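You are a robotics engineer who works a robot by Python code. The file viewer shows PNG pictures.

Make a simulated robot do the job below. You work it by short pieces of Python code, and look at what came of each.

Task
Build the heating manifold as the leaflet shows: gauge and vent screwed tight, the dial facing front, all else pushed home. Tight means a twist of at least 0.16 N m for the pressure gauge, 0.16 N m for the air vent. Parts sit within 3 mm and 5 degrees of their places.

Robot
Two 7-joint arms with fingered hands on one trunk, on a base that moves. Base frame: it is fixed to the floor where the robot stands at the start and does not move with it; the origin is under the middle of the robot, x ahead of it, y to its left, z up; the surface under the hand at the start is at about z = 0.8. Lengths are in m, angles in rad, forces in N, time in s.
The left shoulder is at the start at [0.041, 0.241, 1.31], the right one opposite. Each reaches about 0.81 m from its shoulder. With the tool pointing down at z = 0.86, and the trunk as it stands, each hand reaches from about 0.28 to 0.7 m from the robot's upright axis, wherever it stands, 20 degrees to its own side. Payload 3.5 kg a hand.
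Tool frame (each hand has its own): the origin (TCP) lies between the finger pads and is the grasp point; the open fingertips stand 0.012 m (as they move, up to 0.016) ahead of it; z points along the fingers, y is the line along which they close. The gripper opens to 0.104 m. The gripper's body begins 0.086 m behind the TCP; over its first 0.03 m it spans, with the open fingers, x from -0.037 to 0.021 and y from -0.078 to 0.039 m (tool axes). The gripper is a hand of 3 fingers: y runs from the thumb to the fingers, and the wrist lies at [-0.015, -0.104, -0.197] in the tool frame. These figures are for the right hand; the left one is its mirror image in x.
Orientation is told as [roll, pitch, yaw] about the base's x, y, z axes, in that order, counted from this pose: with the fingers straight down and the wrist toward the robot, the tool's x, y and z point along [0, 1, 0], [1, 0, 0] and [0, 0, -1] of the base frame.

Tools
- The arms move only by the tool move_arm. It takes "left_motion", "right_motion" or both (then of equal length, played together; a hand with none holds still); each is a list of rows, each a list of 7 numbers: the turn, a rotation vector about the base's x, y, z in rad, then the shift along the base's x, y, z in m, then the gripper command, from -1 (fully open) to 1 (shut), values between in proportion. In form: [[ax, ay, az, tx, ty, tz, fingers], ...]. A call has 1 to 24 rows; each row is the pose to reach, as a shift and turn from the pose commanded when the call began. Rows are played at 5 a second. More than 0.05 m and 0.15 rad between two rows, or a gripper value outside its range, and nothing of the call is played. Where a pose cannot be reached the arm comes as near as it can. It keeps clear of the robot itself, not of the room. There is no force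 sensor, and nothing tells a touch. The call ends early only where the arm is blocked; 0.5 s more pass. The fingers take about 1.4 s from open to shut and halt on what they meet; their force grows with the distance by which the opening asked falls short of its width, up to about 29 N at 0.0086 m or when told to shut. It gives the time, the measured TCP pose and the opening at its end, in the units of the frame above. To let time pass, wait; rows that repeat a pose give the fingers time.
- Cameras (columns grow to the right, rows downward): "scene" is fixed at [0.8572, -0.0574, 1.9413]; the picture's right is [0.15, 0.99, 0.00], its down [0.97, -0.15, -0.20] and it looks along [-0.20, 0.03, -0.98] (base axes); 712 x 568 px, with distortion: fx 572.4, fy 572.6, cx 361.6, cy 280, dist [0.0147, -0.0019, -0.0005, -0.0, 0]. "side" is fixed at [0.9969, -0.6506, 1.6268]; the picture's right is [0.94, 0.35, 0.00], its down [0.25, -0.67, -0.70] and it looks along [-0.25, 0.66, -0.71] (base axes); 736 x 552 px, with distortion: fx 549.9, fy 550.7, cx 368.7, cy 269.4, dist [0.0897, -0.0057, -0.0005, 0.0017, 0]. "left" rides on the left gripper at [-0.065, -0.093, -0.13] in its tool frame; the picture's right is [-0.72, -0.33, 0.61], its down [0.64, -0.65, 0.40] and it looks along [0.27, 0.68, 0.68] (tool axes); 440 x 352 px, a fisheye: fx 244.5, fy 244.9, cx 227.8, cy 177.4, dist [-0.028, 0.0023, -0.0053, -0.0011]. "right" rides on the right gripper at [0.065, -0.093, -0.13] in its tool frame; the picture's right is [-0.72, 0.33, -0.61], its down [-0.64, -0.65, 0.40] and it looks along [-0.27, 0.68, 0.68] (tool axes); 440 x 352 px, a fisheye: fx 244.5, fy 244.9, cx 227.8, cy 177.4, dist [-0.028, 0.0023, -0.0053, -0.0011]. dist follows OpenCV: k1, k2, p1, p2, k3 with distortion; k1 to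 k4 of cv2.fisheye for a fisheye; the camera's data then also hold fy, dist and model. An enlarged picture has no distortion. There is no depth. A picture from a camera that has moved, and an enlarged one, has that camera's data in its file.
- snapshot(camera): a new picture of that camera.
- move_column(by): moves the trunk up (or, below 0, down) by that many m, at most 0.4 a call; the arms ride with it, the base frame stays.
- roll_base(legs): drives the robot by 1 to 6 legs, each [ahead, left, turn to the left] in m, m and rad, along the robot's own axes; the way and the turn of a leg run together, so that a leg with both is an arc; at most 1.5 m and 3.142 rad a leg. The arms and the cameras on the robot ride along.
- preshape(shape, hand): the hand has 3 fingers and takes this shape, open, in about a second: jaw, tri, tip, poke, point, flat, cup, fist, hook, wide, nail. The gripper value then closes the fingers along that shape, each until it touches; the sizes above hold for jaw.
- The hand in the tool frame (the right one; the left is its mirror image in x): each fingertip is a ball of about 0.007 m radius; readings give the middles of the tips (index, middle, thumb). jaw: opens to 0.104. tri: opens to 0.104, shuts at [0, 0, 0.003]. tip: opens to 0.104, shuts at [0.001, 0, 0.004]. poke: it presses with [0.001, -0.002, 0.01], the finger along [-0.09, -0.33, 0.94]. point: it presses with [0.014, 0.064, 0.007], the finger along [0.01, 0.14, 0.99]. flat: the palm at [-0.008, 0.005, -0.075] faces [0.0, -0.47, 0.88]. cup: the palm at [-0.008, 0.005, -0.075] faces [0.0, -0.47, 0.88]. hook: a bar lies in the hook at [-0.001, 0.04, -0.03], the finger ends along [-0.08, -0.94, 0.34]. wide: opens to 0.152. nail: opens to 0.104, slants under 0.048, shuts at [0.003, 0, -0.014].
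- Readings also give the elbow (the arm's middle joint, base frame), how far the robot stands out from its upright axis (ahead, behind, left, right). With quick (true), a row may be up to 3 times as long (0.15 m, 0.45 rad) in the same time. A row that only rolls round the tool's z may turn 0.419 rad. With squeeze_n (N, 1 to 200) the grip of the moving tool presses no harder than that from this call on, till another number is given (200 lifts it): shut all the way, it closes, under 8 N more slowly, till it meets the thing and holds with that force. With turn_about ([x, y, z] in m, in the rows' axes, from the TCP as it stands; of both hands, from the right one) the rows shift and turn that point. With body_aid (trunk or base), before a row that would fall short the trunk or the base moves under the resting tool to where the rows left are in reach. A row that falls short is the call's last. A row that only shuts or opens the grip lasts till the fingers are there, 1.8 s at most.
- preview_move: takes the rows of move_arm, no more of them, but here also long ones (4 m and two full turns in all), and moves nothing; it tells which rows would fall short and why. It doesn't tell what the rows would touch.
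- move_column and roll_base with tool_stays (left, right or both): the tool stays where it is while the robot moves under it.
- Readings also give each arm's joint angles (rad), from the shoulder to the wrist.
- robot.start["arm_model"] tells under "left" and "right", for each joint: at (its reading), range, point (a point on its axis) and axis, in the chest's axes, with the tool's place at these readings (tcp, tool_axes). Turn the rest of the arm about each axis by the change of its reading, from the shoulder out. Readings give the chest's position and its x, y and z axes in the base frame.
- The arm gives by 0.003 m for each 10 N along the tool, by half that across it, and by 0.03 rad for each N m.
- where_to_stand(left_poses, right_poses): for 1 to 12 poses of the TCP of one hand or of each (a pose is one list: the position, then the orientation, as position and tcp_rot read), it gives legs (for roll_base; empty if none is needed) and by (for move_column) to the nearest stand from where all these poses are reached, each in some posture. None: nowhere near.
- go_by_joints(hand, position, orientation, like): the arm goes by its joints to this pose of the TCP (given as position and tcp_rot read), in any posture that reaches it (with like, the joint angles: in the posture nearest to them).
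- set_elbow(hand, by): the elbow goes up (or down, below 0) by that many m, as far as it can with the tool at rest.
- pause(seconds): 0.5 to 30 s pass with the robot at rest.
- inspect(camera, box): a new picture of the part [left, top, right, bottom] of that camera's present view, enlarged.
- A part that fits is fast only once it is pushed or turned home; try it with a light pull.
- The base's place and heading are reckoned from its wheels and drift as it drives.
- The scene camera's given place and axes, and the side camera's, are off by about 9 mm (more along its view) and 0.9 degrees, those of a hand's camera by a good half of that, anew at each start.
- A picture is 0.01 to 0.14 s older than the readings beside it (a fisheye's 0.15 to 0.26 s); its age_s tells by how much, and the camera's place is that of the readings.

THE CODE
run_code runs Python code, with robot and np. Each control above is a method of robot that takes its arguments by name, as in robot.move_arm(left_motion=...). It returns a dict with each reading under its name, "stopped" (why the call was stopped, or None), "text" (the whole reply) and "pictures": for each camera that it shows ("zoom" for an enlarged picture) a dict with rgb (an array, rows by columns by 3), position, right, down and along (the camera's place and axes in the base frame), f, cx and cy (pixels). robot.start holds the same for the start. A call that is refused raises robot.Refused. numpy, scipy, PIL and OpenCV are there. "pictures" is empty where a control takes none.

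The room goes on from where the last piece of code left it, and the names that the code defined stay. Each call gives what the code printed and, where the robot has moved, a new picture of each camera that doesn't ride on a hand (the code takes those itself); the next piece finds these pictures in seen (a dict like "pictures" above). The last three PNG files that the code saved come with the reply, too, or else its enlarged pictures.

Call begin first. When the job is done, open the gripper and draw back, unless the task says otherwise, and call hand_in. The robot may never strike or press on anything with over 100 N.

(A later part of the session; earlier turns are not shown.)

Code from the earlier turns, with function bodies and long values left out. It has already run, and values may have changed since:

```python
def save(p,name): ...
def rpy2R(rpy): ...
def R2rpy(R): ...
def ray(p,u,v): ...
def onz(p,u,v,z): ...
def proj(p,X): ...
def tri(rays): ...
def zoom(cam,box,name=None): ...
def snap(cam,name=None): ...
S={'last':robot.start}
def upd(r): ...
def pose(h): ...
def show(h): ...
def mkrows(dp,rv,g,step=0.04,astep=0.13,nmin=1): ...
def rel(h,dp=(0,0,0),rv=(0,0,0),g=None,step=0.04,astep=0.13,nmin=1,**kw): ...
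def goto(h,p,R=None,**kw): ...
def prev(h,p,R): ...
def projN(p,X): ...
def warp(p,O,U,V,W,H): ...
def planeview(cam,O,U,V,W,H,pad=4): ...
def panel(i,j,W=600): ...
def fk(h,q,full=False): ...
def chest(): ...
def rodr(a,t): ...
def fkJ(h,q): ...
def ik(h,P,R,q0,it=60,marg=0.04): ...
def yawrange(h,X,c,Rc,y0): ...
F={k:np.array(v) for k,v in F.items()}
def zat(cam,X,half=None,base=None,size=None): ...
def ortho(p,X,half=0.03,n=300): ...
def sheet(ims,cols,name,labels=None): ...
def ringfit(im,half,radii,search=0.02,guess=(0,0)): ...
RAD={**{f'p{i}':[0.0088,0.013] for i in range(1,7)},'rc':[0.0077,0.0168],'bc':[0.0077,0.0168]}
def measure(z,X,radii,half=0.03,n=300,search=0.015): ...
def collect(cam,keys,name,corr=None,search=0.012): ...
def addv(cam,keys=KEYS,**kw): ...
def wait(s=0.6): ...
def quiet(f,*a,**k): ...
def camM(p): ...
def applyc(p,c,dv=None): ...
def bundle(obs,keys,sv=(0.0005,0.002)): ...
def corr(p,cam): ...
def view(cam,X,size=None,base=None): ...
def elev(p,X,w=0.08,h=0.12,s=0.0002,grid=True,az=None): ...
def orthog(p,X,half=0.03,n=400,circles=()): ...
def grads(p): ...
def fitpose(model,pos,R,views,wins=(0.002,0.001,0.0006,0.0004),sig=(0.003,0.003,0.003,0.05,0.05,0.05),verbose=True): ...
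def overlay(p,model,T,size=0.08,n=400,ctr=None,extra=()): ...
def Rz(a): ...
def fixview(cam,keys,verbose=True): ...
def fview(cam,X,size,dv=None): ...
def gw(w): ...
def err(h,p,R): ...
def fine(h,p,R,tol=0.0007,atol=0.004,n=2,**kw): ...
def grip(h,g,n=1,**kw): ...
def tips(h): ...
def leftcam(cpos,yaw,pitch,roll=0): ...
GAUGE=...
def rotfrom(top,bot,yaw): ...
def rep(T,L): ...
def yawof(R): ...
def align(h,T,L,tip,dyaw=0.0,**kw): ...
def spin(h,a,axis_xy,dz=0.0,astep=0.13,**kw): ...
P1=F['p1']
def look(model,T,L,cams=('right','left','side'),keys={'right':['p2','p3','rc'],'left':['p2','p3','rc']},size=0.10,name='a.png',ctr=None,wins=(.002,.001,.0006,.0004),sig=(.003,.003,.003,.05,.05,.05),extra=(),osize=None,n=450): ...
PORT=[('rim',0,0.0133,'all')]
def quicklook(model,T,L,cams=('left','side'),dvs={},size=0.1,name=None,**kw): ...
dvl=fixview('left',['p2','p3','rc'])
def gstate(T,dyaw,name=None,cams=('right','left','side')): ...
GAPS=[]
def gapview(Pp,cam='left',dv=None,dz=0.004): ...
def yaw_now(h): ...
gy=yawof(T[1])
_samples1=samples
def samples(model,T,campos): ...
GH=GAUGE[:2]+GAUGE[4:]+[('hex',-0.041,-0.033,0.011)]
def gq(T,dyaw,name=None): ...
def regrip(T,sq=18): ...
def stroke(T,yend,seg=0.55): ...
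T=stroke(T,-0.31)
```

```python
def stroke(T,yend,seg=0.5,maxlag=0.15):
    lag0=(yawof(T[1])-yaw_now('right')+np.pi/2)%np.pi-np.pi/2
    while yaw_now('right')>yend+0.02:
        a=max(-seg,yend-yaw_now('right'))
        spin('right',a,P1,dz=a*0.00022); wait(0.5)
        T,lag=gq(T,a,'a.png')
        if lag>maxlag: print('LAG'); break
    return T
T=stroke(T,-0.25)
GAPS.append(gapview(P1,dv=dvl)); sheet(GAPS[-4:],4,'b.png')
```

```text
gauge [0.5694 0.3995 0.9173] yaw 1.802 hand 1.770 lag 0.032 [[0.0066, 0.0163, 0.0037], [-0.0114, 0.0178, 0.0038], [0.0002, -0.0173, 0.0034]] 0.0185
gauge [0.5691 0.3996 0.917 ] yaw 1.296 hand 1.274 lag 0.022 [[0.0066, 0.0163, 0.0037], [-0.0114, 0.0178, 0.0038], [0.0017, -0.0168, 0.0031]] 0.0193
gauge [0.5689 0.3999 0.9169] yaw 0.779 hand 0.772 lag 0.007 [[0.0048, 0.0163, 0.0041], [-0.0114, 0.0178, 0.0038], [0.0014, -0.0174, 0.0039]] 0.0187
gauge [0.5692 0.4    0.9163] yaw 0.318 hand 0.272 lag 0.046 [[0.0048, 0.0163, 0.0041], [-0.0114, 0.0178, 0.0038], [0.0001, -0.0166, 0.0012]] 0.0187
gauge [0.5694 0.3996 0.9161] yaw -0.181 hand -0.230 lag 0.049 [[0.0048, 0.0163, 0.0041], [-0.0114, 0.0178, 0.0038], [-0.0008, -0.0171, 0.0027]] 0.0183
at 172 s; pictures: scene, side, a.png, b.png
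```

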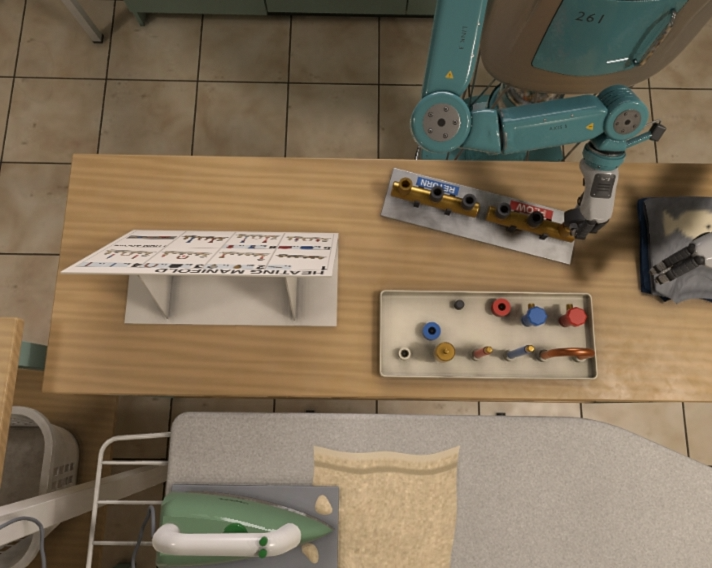

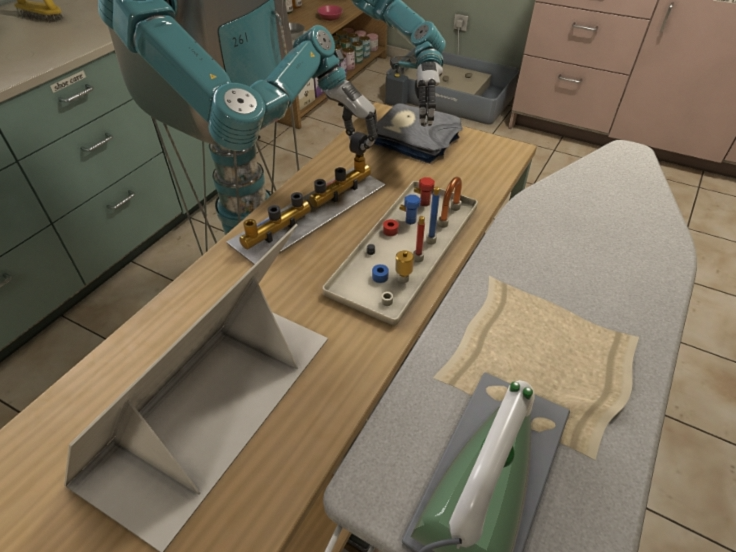

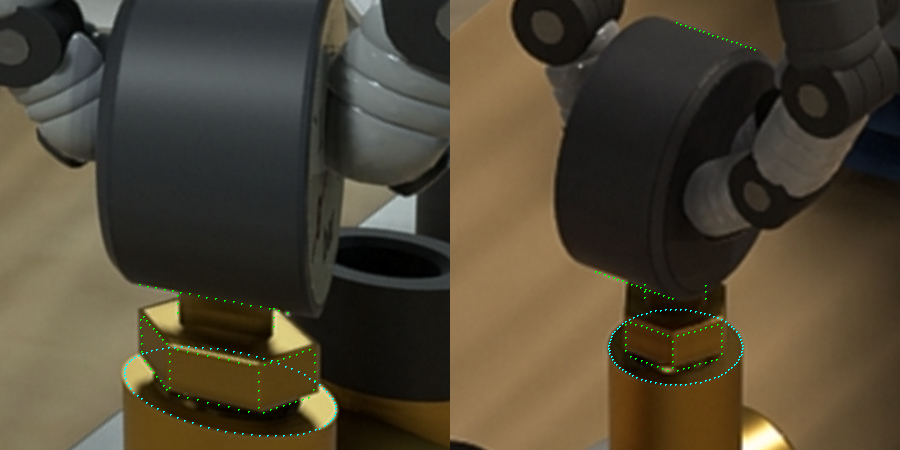

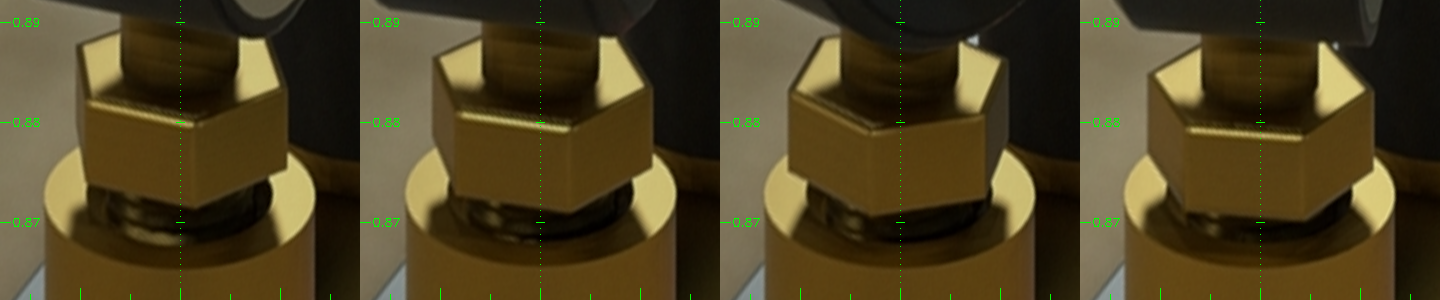

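```python
T=stroke(T,-0.42); show('right')
regrip(T); T,lag=gq(T,0); T=stroke(T,-0.42); show('right')
GAPS.append(gapview(P1,dv=dvl)); sheet(GAPS[-4:],4,'b.png')
```

```text
gauge [0.5691 0.4003 0.9162] yaw -0.379 hand -0.424 lag 0.045 [[0.005, 0.014, 0.0041], [-0.0114, 0.0178, 0.0038], [-0.0008, -0.0171, 0.0027]] 0.018
right t 173.3 pos [0.5701, 0.4015, 0.9215] rot [0.003, 0.003, -0.424] w 0.018 j [1.208, 0.202, -1.51, 1.957, 0.501, -1.916, 1.822] stop None
right t 183.6 pos [0.5673, 0.4009, 0.9213] rot [-0.001, 0.002, 2.769] w 0.076 j [1.457, 0.075, -1.59, 1.079, 1.998, -1.658, -1.922] stop None
gauge [0.5691 0.4001 0.9164] yaw -0.382 hand 2.769 lag -0.009 [[0.0064, 0.0154, 0.0047], [-0.0106, 0.0144, 0.004], [0.0005, -0.0186, 0.0039]] 0.017
gauge [0.5692 0.4002 0.9162] yaw -0.830 hand 2.267 lag 0.045 [[0.0052, 0.0138, 0.0041], [-0.0098, 0.0158, 0.0037], [-0.0014, -0.0187, 0.0031]] 0.0166
gauge [0.5692 0.4007 0.9165] yaw -1.334 hand 1.765 lag 0.043 [[0.0052, 0.0138, 0.0041], [-0.0098, 0.0158, 0.0037], [0.0003, -0.0187, 0.003]] 0.0166
gauge [0.5692 0.4006 0.9161] yaw -1.918 hand 1.265 lag -0.042 [[0.0052, 0.0138, 0.0041], [-0.0126, 0.0155, 0.0041], [0.0014, -0.0188, 0.0029]] 0.0156
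gauge [0.57   0.4001 0.916 ] yaw -2.348 hand 0.764 lag 0.029 [[0.0052, 0.0138, 0.0041], [-0.0111, 0.0141, 0.0032], [-0.0001, -0.0187, 0.0033]] 0.0156
gauge [0.5695 0.3997 0.9154] yaw -2.837 hand 0.262 lag 0.043 [[0.0052, 0.0138, 0.0041], [-0.0111, 0.0141, 0.0032], [-0.0012, -0.0192, 0.0031]] 0.0156
gauge [0.5695 0.4    0.9154] yaw 2.925 hand -0.238 lag 0.021 [[0.0052, 0.0138, 0.0041], [-0.0111, 0.0141, 0.0032], [-0.0002, -0.0183, 0.0028]] 0.0162
gauge [0.5691 0.4001 0.9153] yaw 2.754 hand -0.417 lag 0.029 [[0.0065, 0.0131, 0.0042], [-0.0111, 0.0141, 0.0032], [-0.0002, -0.0183, 0.0028]] 0.0161
right t 198.6 pos [0.5716, 0.4, 0.9208] rot [-0.003, 0.001, -0.417] w 0.0161 j [1.269, 0.208, -1.566, 1.951, 0.553, -1.88, 1.868] stop None
at 199 s; pictures: scene, side, a.png, b.png
```

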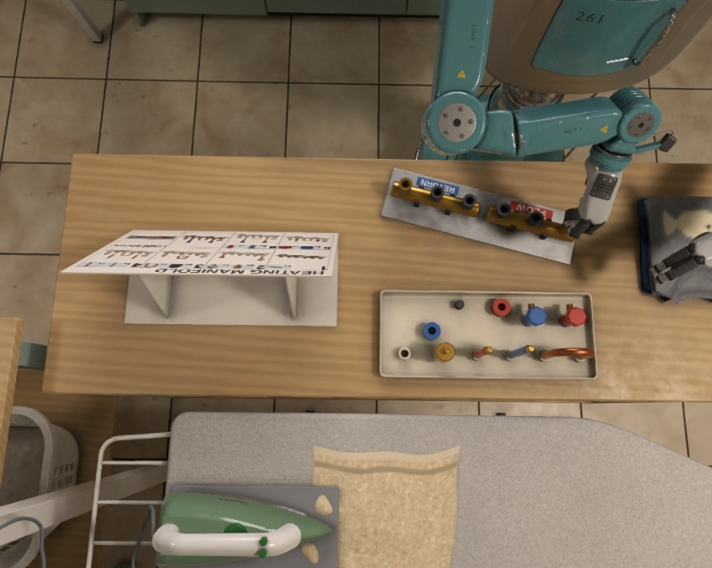

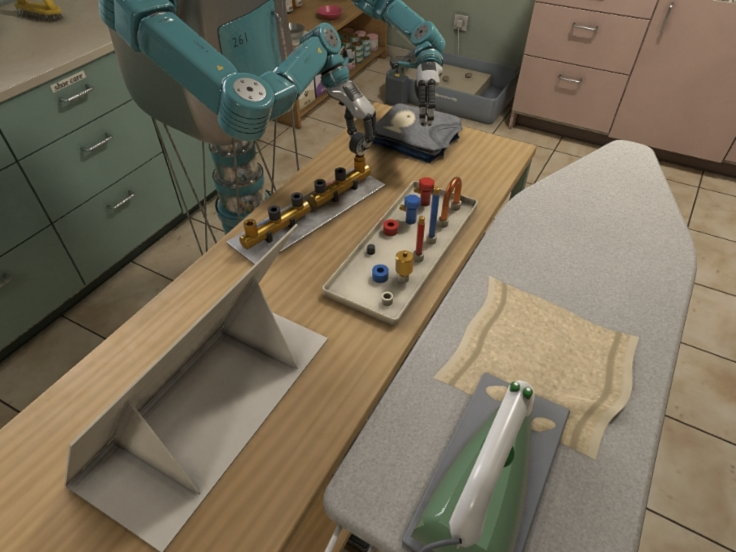

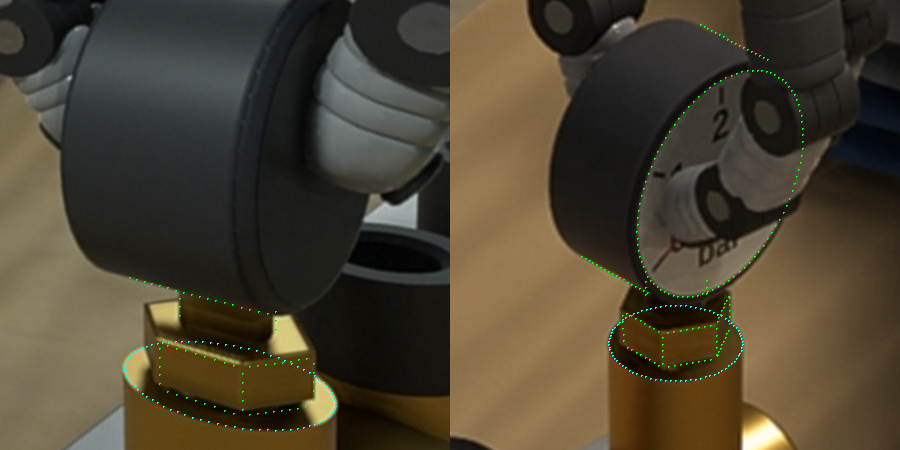

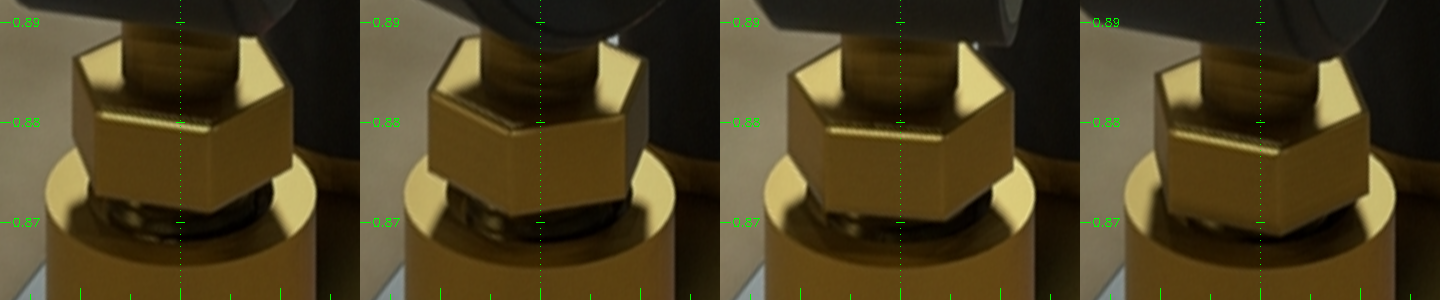

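```python
regrip(T); T,lag=gq(T,0); T=stroke(T,1.2,maxlag=0.12); T=stroke(T,-0.1,seg=0.22,maxlag=0.12); show('right')
GAPS.append(gapview(P1,dv=dvl)); sheet(GAPS[-4:],4,'b.png')
```

```text
right t 209.0 pos [0.5681, 0.3996, 0.9219] rot [0.0, 0.008, 2.748] w 0.078 j [1.478, 0.086, -1.625, 1.096, 2.03, -1.625, -1.909] stop None
gauge [0.5691 0.3999 0.9154] yaw 2.754 hand 2.749 lag 0.005 [[0.0052, 0.015, 0.0041], [-0.011, 0.0152, 0.0033], [0.0003, -0.0179, 0.0023]] 0.018
gauge [0.5692 0.4    0.9154] yaw 2.327 hand 2.260 lag 0.067 [[0.0064, 0.0141, 0.0035], [-0.01, 0.0153, 0.0041], [-0.0001, -0.0182, 0.0023]] 0.0175
gauge [0.5694 0.3995 0.9154] yaw 1.789 hand 1.754 lag 0.035 [[0.0072, 0.0155, 0.0044], [-0.01, 0.0153, 0.0041], [0.0007, -0.0183, 0.0028]] 0.0175
gauge [0.5686 0.3995 0.915 ] yaw 1.261 hand 1.253 lag 0.008 [[0.0072, 0.0155, 0.0044], [-0.0119, 0.0155, 0.0042], [0.002, -0.0176, 0.0034]] 0.0175
gauge [0.5686 0.3995 0.9151] yaw 1.181 hand 1.205 lag -0.024 [[0.0058, 0.0152, 0.0041], [-0.0119, 0.0155, 0.0042], [0.0022, -0.018, 0.0029]] 0.0176
gauge [0.5686 0.3997 0.915 ] yaw 1.002 hand 0.981 lag 0.021 [[0.0058, 0.0152, 0.0041], [-0.0111, 0.0153, 0.0045], [0.0009, -0.018, 0.0036]] 0.0176
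gauge [0.5689 0.3998 0.9151] yaw 0.779 hand 0.755 lag 0.024 [[0.0058, 0.0152, 0.0041], [-0.0106, 0.0145, 0.0045], [-0.0004, -0.0183, 0.003]] 0.0177
gauge [0.5693 0.3999 0.9146] yaw 0.548 hand 0.536 lag 0.012 [[0.0058, 0.0152, 0.0041], [-0.0115, 0.0156, 0.0046], [-0.0004, -0.0183, 0.003]] 0.0177
gauge [0.5693 0.3998 0.9146] yaw 0.297 hand 0.315 lag -0.018 [[0.0058, 0.0152, 0.0041], [-0.0115, 0.0156, 0.0046], [-0.0004, -0.0183, 0.003]] 0.0178
gauge [0.5692 0.3996 0.9145] yaw 0.155 hand 0.099 lag 0.056 [[0.0058, 0.0152, 0.0041], [-0.0115, 0.0156, 0.0046], [-0.0013, -0.0178, 0.0015]] 0.0178
gauge [0.5694 0.3996 0.9144] yaw -0.064 hand -0.099 lag 0.035 [[0.0058, 0.0152, 0.0041], [-0.0115, 0.0156, 0.0046], [0.0, -0.0184, 0.0029]] 0.0178
right t 226.3 pos [0.5708, 0.4009, 0.9199] rot [0.007, 0.002, -0.099] w 0.0178 j [1.361, 0.323, -1.66, 2.044, 0.578, -1.609, 1.684] stop None
at 226 s; pictures: scene, side, a.png, b.png
```

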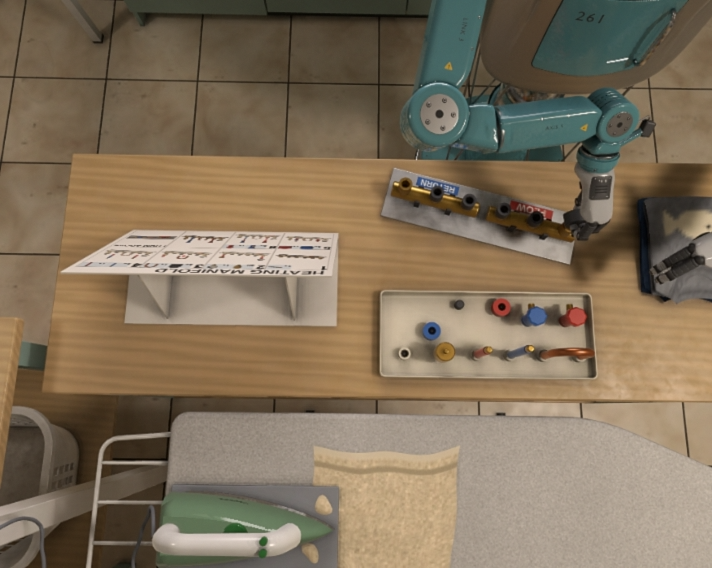

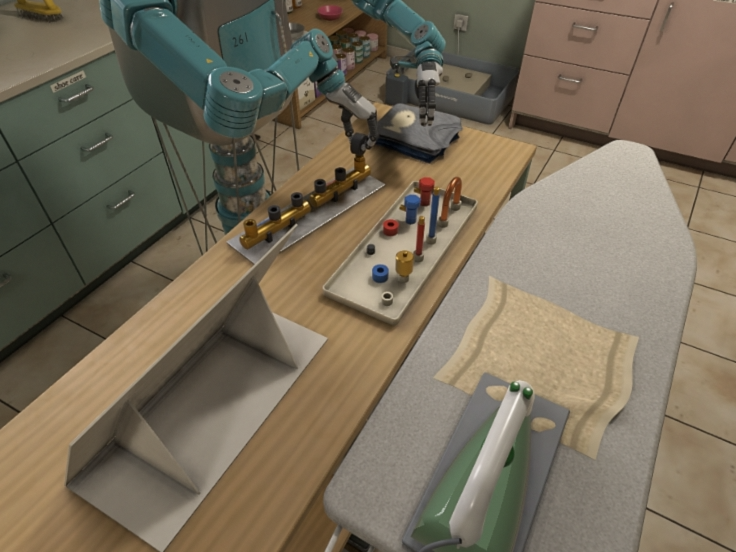

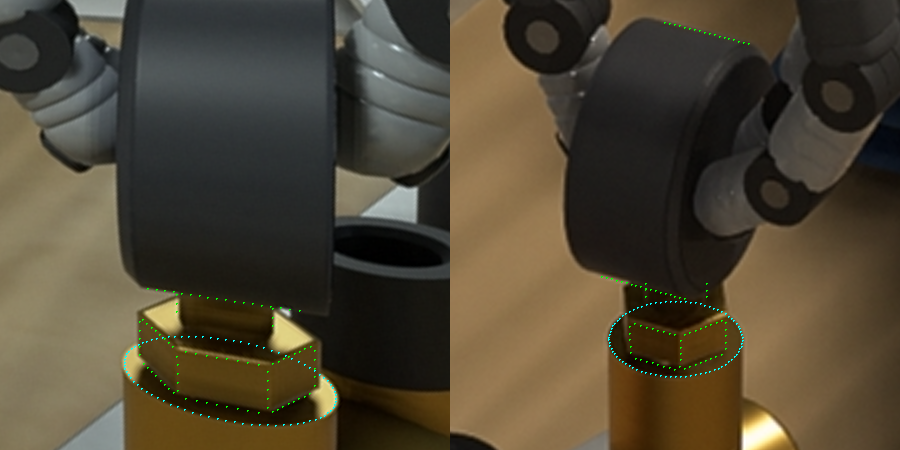

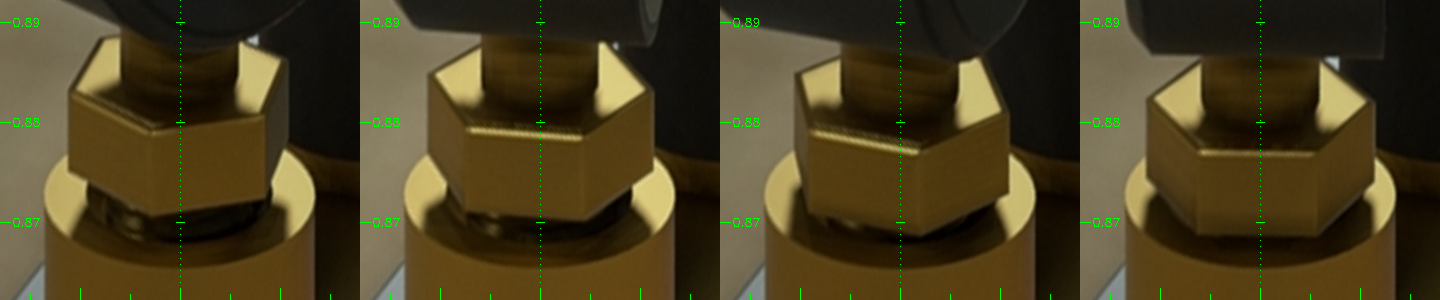

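```python
FRONT=float(np.arctan2(-(F['p1'][0]-F['p6'][0]),F['p1'][1]-F['p6'][1])); print('front',FRONT)
for i in range(8):
    rem=yawof(T[1])-FRONT
    if rem<0.015: break
    a=-min(0.07,rem+0.005)
    spin('right',a,P1); wait(0.5); T,lag=gq(T,a*0.7,'a.png')
    if lag>0.2: break
show('right')
GAPS.append(gapview(P1,dv=dvl)); sheet(GAPS[-4:],4,'b.png')
```

```text
front -0.40401698785108264
gauge [0.5694 0.3996 0.9144] yaw -0.159 hand -0.171 lag 0.012 [[0.0064, 0.0139, 0.004], [-0.0103, 0.0158, 0.0043], [-0.0006, -0.0193, 0.0028]] 0.0173
gauge [0.5693 0.3997 0.9144] yaw -0.205 hand -0.239 lag 0.034 [[0.0064, 0.0139, 0.004], [-0.0103, 0.0158, 0.0043], [-0.0006, -0.0193, 0.0028]] 0.0173
gauge [0.5691 0.3999 0.9147] yaw -0.305 hand -0.307 lag 0.002 [[0.0064, 0.0139, 0.004], [-0.0103, 0.0158, 0.0043], [0.001, -0.0188, 0.0034]] 0.0173
gauge [0.5691 0.4    0.9146] yaw -0.376 hand -0.380 lag 0.004 [[0.0064, 0.0139, 0.004], [-0.0103, 0.0158, 0.0043], [0.001, -0.0188, 0.0034]] 0.0173
gauge [0.5691 0.4002 0.9145] yaw -0.403 hand -0.410 lag 0.007 [[0.0064, 0.0139, 0.004], [-0.0103, 0.0158, 0.0043], [0.001, -0.0188, 0.0034]] 0.0173
right t 231.7 pos [0.5705, 0.3995, 0.9187] rot [0.002, 0.004, -0.41] w 0.0173 j [1.323, 0.213, -1.62, 1.958, 0.604, -1.84, 1.92] stop None
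at 232 s; pictures: scene, side, a.png, b.png
```

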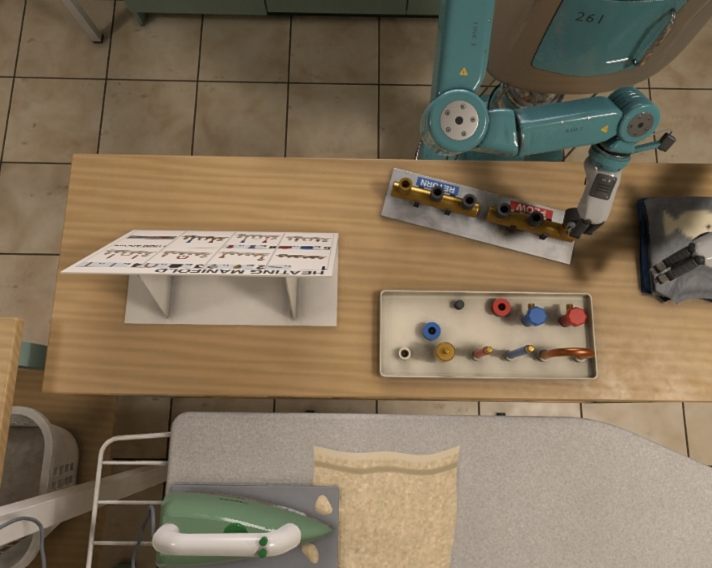

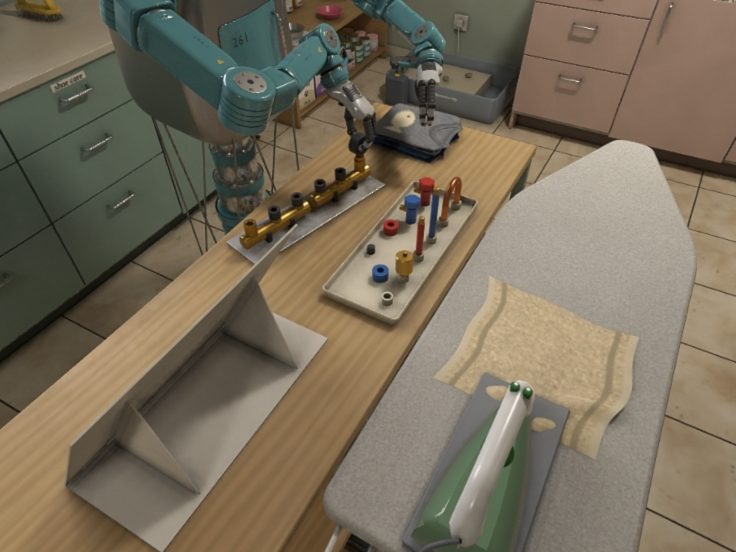

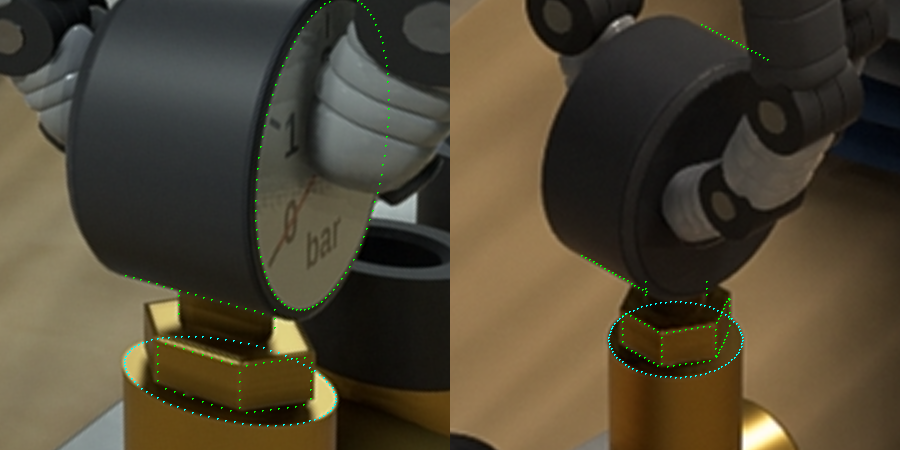

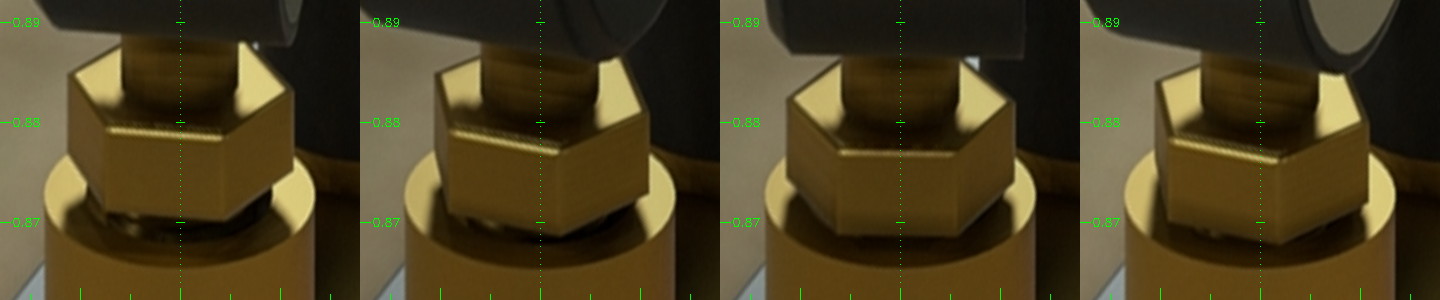

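```python
for i in range(4):
    spin('right',-0.035,P1); wait(0.5); T,lag=gq(T,-0.02,'a.png')
    if lag>0.1: break
show('right')
GAPS.append(gapview(P1,dv=dvl)); sheet(GAPS[-4:],4,'b.png')
```

```text
gauge [0.5691 0.4001 0.9146] yaw -0.435 hand -0.445 lag 0.010 [[0.0064, 0.0139, 0.004], [-0.0103, 0.0158, 0.0043], [-0.0004, -0.0191, 0.0031]] 0.0173
gauge [0.569  0.4001 0.9146] yaw -0.471 hand -0.481 lag 0.010 [[0.0064, 0.0139, 0.004], [-0.0103, 0.0158, 0.0043], [-0.0004, -0.0191, 0.0031]] 0.0173
gauge [0.5692 0.4002 0.9144] yaw -0.497 hand -0.516 lag 0.019 [[0.0064, 0.0139, 0.004], [-0.0103, 0.0158, 0.0043], [-0.0004, -0.0191, 0.0031]] 0.0173
gauge [0.5691 0.4002 0.9145] yaw -0.528 hand -0.550 lag 0.022 [[0.0064, 0.0139, 0.004], [-0.0103, 0.0158, 0.0043], [-0.0004, -0.0191, 0.0031]] 0.0173
right t 235.4 pos [0.5704, 0.3995, 0.9187] rot [0.005, 0.003, -0.55] w 0.0173 j [1.34, 0.168, -1.634, 1.911, 0.654, -1.902, 2.053] stop None
at 235 s; pictures: scene, side, a.png, b.png
```

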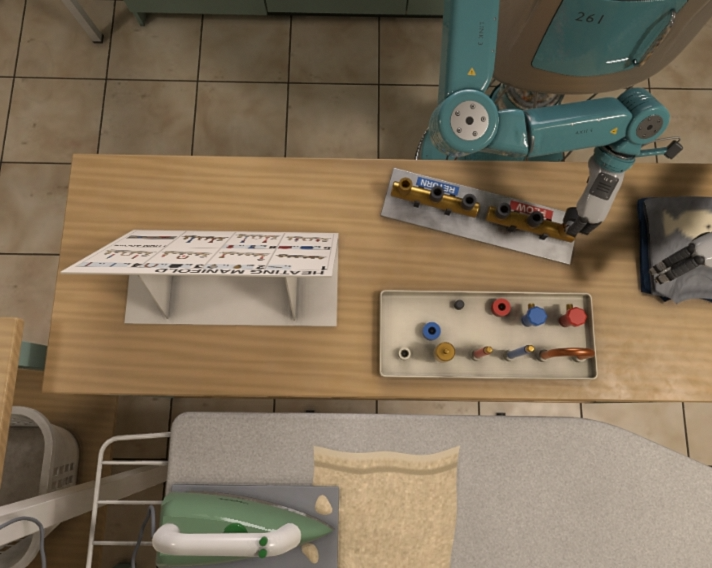

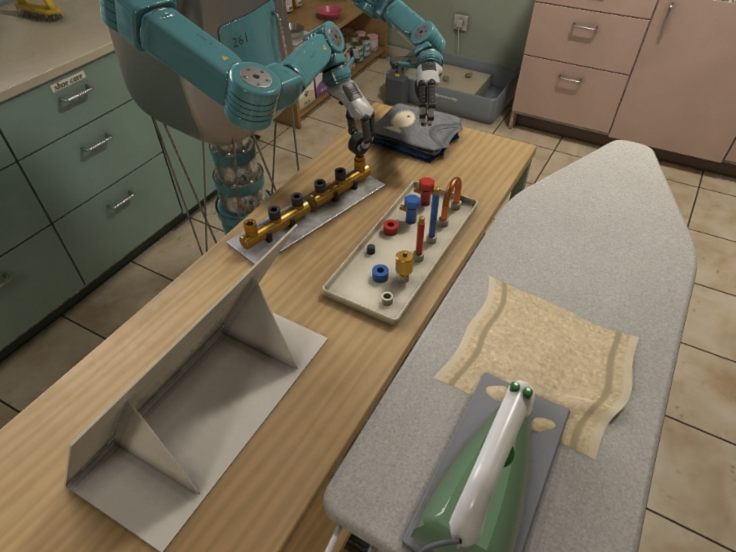

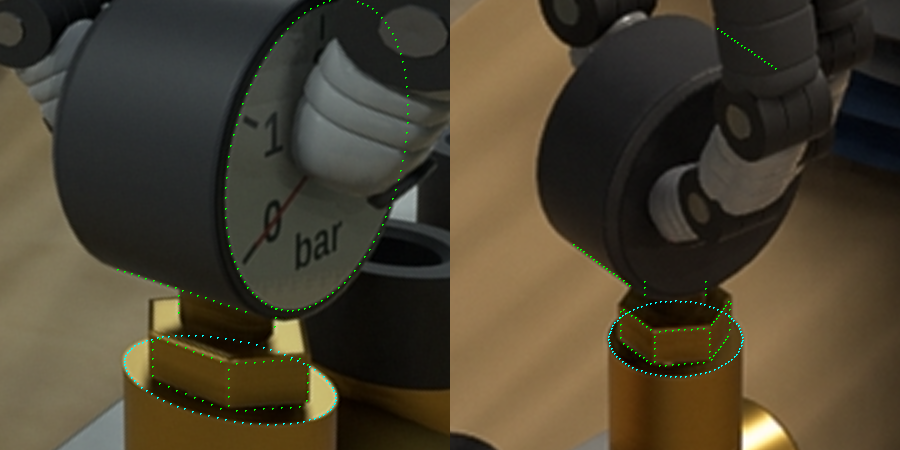

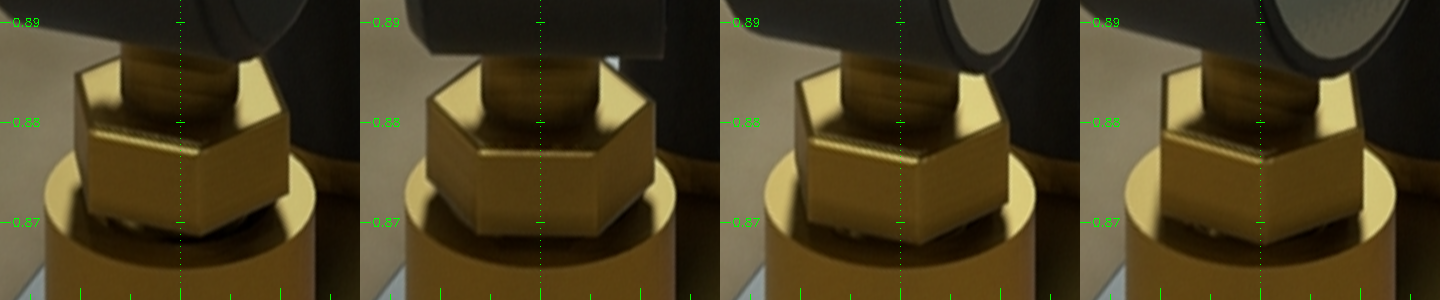

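```python
regrip(T); T,lag=gq(T,0); T=stroke(T,-0.42,seg=0.25,maxlag=0.13); show('right')
GAPS.append(gapview(P1,dv=dvl)); sheet(GAPS[-4:],4,'b.png')
```

```text
right t 245.7 pos [0.5692, 0.4011, 0.92] rot [0.006, 0.0, 2.611] w 0.0751 j [1.51, 0.124, -1.693, 1.133, 2.115, -1.515, -1.822] stop None
gauge [0.5692 0.4002 0.9144] yaw -0.534 hand 2.611 lag -0.003 [[0.0064, 0.0149, 0.004], [-0.0107, 0.0163, 0.0032], [0.0005, -0.0179, 0.003]] 0.0192
gauge [0.5692 0.4002 0.9145] yaw -0.756 hand 2.358 lag 0.028 [[0.0064, 0.0149, 0.004], [-0.0122, 0.0163, 0.0051], [0.0005, -0.0179, 0.003]] 0.0184
gauge [0.5692 0.4003 0.9145] yaw -0.996 hand 2.114 lag 0.031 [[0.0064, 0.0149, 0.004], [-0.0122, 0.0163, 0.0051], [0.0005, -0.0179, 0.003]] 0.0183
gauge [0.5693 0.4006 0.9147] yaw -1.246 hand 1.864 lag 0.032 [[0.0064, 0.0149, 0.004], [-0.0122, 0.0163, 0.0051], [0.0005, -0.0179, 0.003]] 0.0183
gauge [0.5692 0.4006 0.9146] yaw -1.496 hand 1.612 lag 0.033 [[0.0064, 0.0149, 0.004], [-0.0122, 0.0163, 0.0051], [0.0005, -0.0179, 0.003]] 0.0183
gauge [0.5694 0.4007 0.9145] yaw -1.764 hand 1.364 lag 0.014 [[0.0064, 0.0149, 0.004], [-0.0122, 0.0163, 0.0051], [0.0005, -0.0179, 0.003]] 0.0187
gauge [0.5694 0.4002 0.9142] yaw -2.011 hand 1.120 lag 0.011 [[0.0064, 0.0149, 0.004], [-0.0122, 0.0163, 0.0051], [0.0005, -0.0179, 0.003]] 0.0181
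gauge [0.5692 0.4005 0.9141] yaw -2.276 hand 0.864 lag 0.001 [[0.0064, 0.0149, 0.004], [-0.0122, 0.0163, 0.0051], [0.0005, -0.0179, 0.003]] 0.0181
gauge [0.5697 0.4001 0.9142] yaw -2.504 hand 0.614 lag 0.023 [[0.0064, 0.0149, 0.004], [-0.0113, 0.0158, 0.0036], [0.0012, -0.0171, 0.0034]] 0.0182
gauge [0.5695 0.3997 0.9137] yaw -2.732 hand 0.364 lag 0.046 [[0.0064, 0.0149, 0.004], [-0.0113, 0.0158, 0.0036], [0.0002, -0.0178, 0.0024]] 0.0182
gauge [0.5692 0.3996 0.9135] yaw -2.968 hand 0.121 lag 0.052 [[0.0058, 0.0148, 0.0035], [-0.0113, 0.0158, 0.0036], [0.0002, -0.0179, 0.0036]] 0.0178
gauge [0.5693 0.3996 0.9134] yaw 3.052 hand -0.134 lag 0.045 [[0.0058, 0.0148, 0.0035], [-0.0113, 0.0158, 0.0036], [0.0002, -0.0179, 0.0036]] 0.0177
gauge [0.5691 0.4005 0.9132] yaw 2.875 hand -0.378 lag 0.111 [[0.0064, 0.0142, 0.0045], [-0.0103, 0.0158, 0.0041], [-0.0008, -0.018, 0.0027]] 0.0171
gauge [0.5692 0.4006 0.9132] yaw 2.840 hand -0.416 lag 0.115 [[0.0064, 0.0142, 0.0045], [-0.0103, 0.0158, 0.0041], [-0.0008, -0.018, 0.0027]] 0.0171
right t 265.0 pos [0.5705, 0.3988, 0.9186] rot [0.002, -0.007, -0.416] w 0.0171 j [1.396, 0.202, -1.7, 1.96, 0.654, -1.799, 1.998] stop None
at 265 s; pictures: scene, side, a.png, b.png
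```

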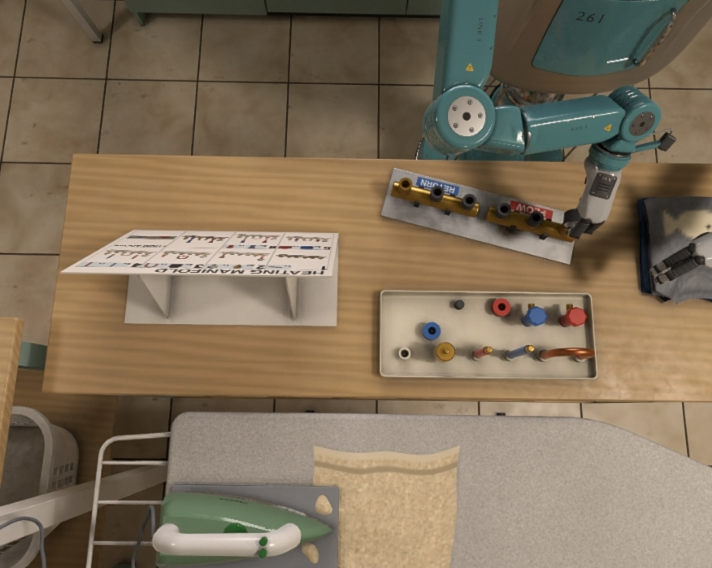

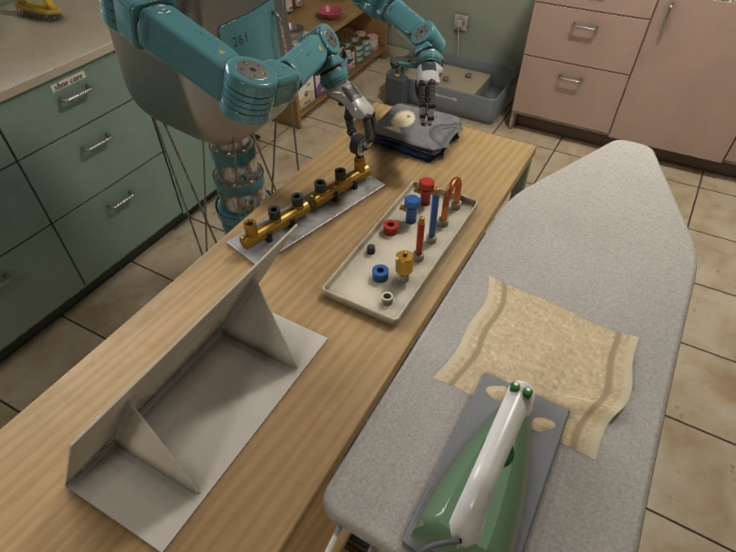

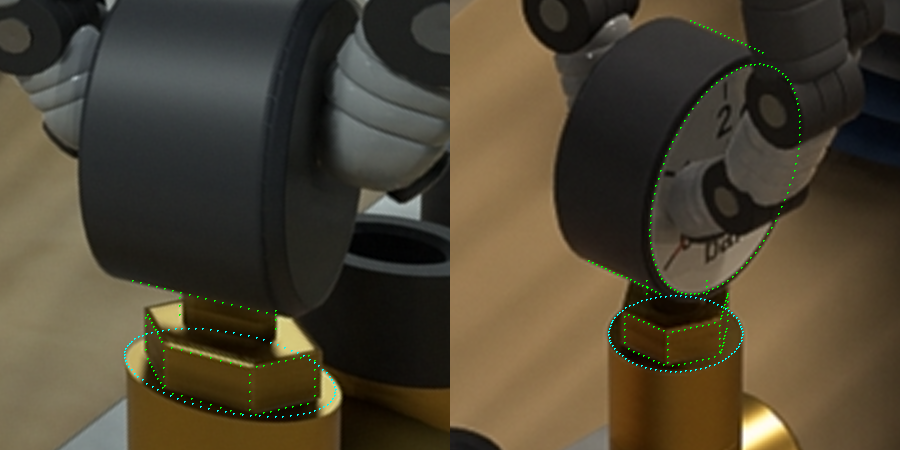

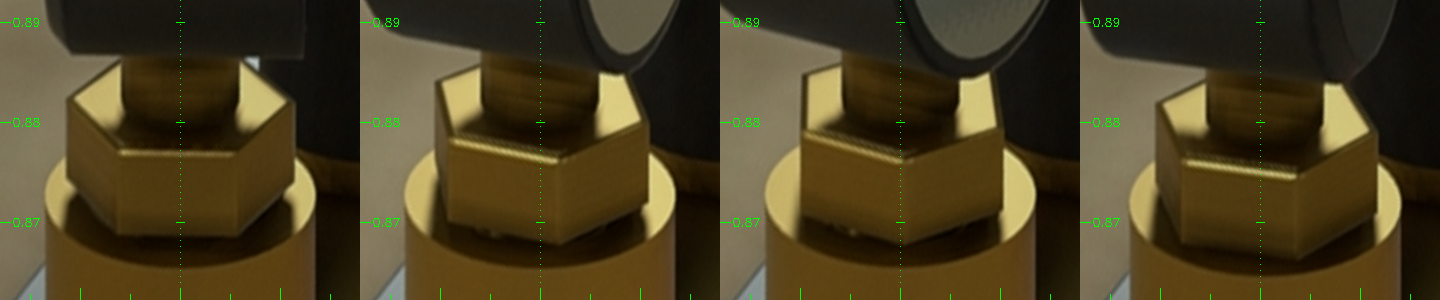

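```python
def ringpos(cam,keys,search=0.004):
    b=corr(snap(cam),cam); out={}
    for k in keys:
        z=view(cam,F[k],base=b)
        if z is None: continue
        X,im,o=measure(z,F[k],RAD[k],search=search)
        if X is not None: print(cam,k,(X-F[k])[:2]*1000,round(o['q'],2)); out[k]=(X,o['q'])
    return out
_=ringpos('scene',['p2','p4','p6','rc']); _=ringpos('side',['p2','p6'])
show('left'); print(S['last']['chest position'],S['last']['robot x, y, heading'])
print(fixview('left',['p2','p3','rc']),dvl)
```

```text
scene p2 [-0.0382 -0.0309] 0.85
scene p4 [-0.0345  0.0154] 0.92
scene p6 [-0.0161  0.0327] 0.87
scene rc [0.025  0.0084] 0.97
side p2 [-0.0328 -0.0581] 0.67
side p6 [-0.0368 -0.0003] 0.82
left t 265.0 pos [0.6939, 0.5139, 0.9369] rot [-0.006, -0.6, -1.197] w 0.0046 j [0.714, 0.827, -0.846, 1.689, 1.859, -0.515, -0.951] stop None
[0.195, 0.4659, 1.2316] [0.1584, 0.472, -0.16]
left fix ['p2', 'p3', 'rc'] [ 0.4194 -1.1455 -0.483  -1.4201 -0.8998 -1.1351] res 0.05709021981138262
[ 0.0004 -0.0011 -0.0005 -0.0014 -0.0009 -0.0011] [-0.0005 -0.0001 -0.0005 -0.0005  0.0006  0.0009]
at 265 s; pictures: 1018_zoom.png, 1019_zoom.png, 1020_zoom.png
```

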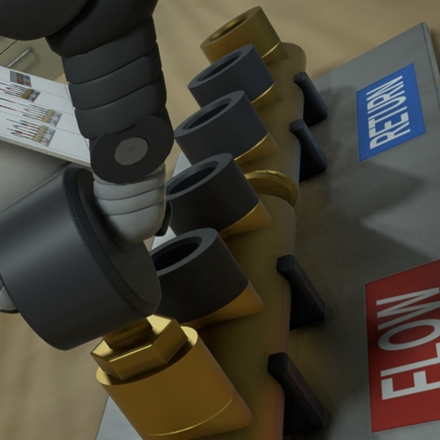

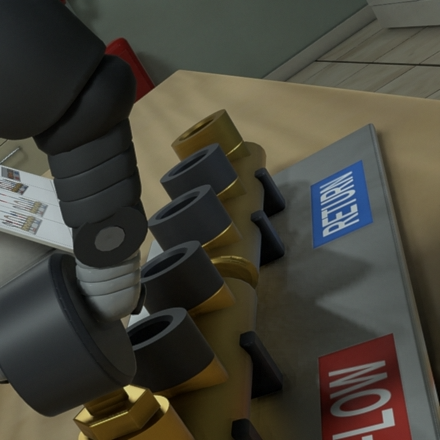

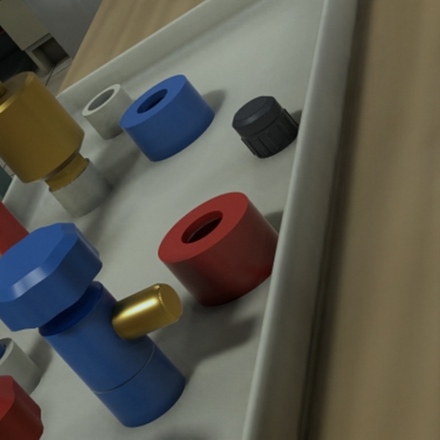

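```python
dvl=fixview('left',['p2','p3','rc'])
T,lag=gq(T,0); GAPS.append(gapview(P1,dv=dvl))
regrip(T); dvl=fixview('left',['p2','p3','rc']); T,lag=gq(T,0)
for i in range(6):
    spin('right',-0.1,P1); wait(0.5); T,lag=gq(T,-0.07,'a.png')
    if lag>0.2: break
GAPS.append(gapview(P1,dv=dvl)); sheet(GAPS[-4:],4,'b.png')
```

```text
left fix ['p2', 'p3', 'rc'] [ 0.5017 -1.0662 -0.4188 -1.3354 -0.8434 -1.414 ] res 0.053357480676608574
gauge [0.5696 0.3998 0.9138] yaw 2.834 hand -0.416 lag 0.109 [[0.0064, 0.0142, 0.0045], [-0.0103, 0.0158, 0.0041], [-0.0008, -0.018, 0.0027]] 0.0171
right t 275.7 pos [0.5688, 0.3997, 0.9188] rot [0.005, 0.002, 2.84] w 0.078 j [1.538, 0.038, -1.747, 1.04, 2.121, -1.625, -2.028] stop None
left fix ['p2', 'rc'] [ 0.582  -1.1494 -0.4026 -1.1889 -0.8991 -1.5524] res 0.05369145043147791
gauge [0.5691 0.4    0.9135] yaw 2.843 hand 2.840 lag 0.003 [[0.0064, 0.0156, 0.004], [-0.011, 0.0175, 0.0031], [-0.0003, -0.017, 0.002]] 0.02
gauge [0.5694 0.3995 0.914 ] yaw 2.838 hand 2.742 lag 0.096 [[0.0067, 0.0147, 0.0034], [-0.011, 0.018, 0.0042], [-0.001, -0.0171, 0.0032]] 0.0191
gauge [0.5694 0.3995 0.914 ] yaw 2.809 hand 2.645 lag 0.164 [[0.0067, 0.0147, 0.0034], [-0.011, 0.018, 0.0042], [-0.0015, -0.0168, 0.0019]] 0.0188
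gauge [0.5693 0.3996 0.9139] yaw 2.715 hand 2.548 lag 0.167 [[0.0067, 0.0147, 0.0034], [-0.011, 0.018, 0.0042], [-0.0015, -0.0178, 0.0022]] 0.0191
gauge [0.5693 0.3996 0.9139] yaw 2.616 hand 2.447 lag 0.169 [[0.0067, 0.0147, 0.0034], [-0.011, 0.018, 0.0042], [-0.0007, -0.0188, 0.0007]] 0.0192
gauge [0.5692 0.3998 0.9138] yaw 2.566 hand 2.351 lag 0.215 [[0.0061, 0.0138, 0.0041], [-0.011, 0.018, 0.0042], [-0.0023, -0.0183, 0.0018]] 0.0186
at 285 s; pictures: scene, side, a.png, b.png
```

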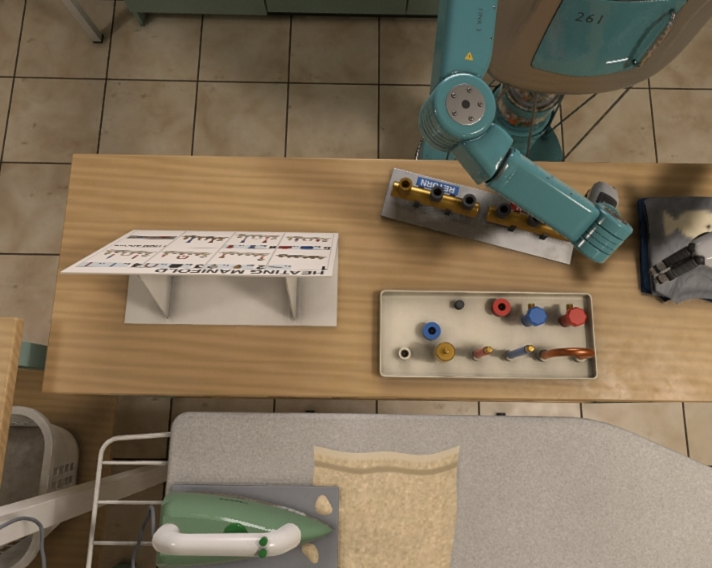

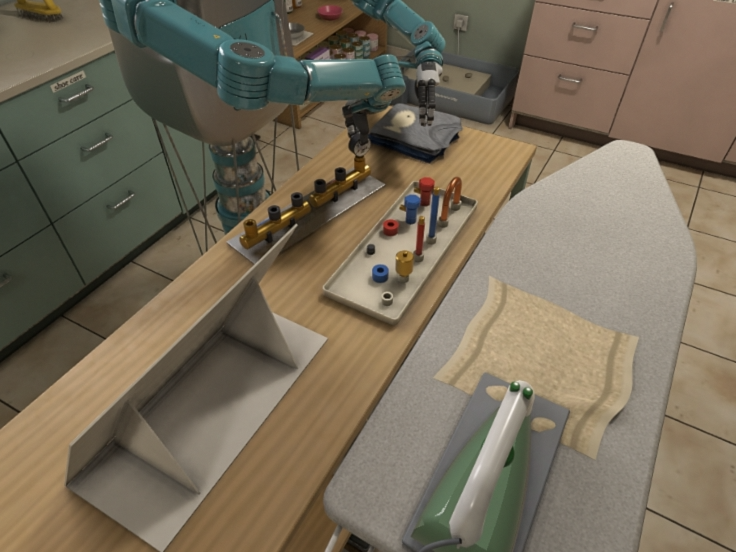

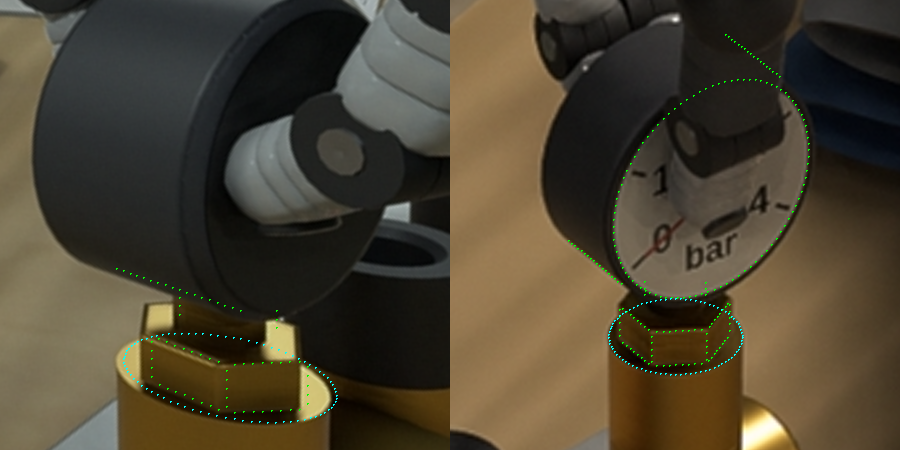

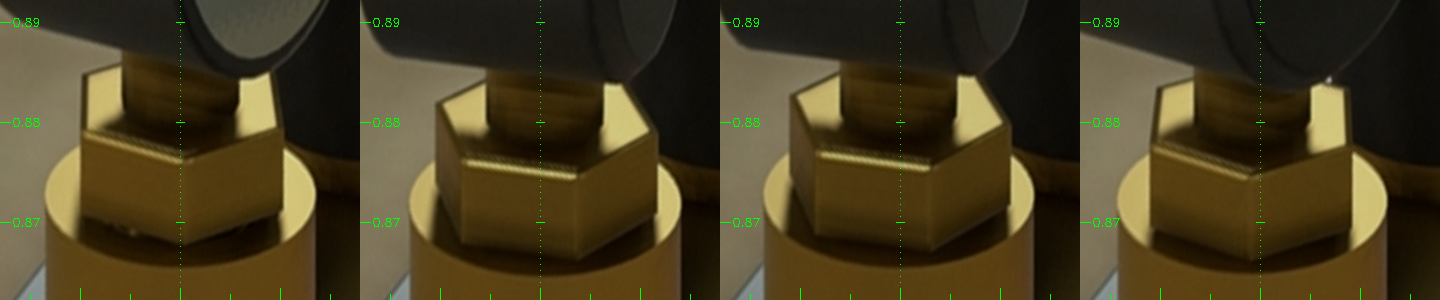

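```python
def gq(T,dyaw,name=None,keys=('p2','rc')):
    global dvl
    dvl=quiet(fixview,'left',list(keys))
    ctr=np.r_[P1[:2],T[0][2]-0.015]; vs=[fview('left',ctr,0.1,dvl),fview('side',ctr,0.1)]
    T=fitpose(GH,np.r_[P1[:2],T[0][2]],Rz(yawof(T[1])+dyaw),vs,wins=(.002,.001,.0006,.0004),sig=(.0005,.0005,.002,.002,.002,.1),verbose=False)
    lag=(yawof(T[1])-yaw_now('right')+np.pi/2)%np.pi-np.pi/2
    print('gauge',T[0],'yaw %.3f hand %.3f lag %.3f'%(yawof(T[1]),yaw_now('right'),lag),S['last']['right_fingertips'],S['last']['right_grip_width'])
    if name: sheet([overlay(p,GH,T,size=0.09,n=450,ctr=ctr,extra=[(PORT,(P1,np.eye(3)))]) for p in vs],len(vs),name)
    return T,lag
T,lag=gq(T,0)
for i in range(5):
    spin('right',-0.06,P1); wait(0.5); T,lag=gq(T,-0.03,'a.png')
    if lag>0.32: break
GAPS.append(gapview(P1,dv=dvl)); sheet(GAPS[-4:],4,'b.png')
```

```text
gauge [0.5691 0.4002 0.9135] yaw 2.565 hand 2.351 lag 0.214 [[0.0061, 0.0138, 0.0041], [-0.011, 0.018, 0.0042], [-0.0023, -0.0183, 0.0018]] 0.0186
gauge [0.5691 0.4001 0.9136] yaw 2.565 hand 2.299 lag 0.266 [[0.0061, 0.0138, 0.0041], [-0.0115, 0.0196, 0.0037], [-0.0023, -0.0183, 0.0018]] 0.0187
gauge [0.5691 0.4    0.9136] yaw 2.565 hand 2.238 lag 0.327 [[0.0061, 0.0138, 0.0041], [-0.0102, 0.0194, 0.0039], [-0.0033, -0.0181, 0.0017]] 0.0193
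at 287 s; pictures: scene, side, a.png, b.png
```

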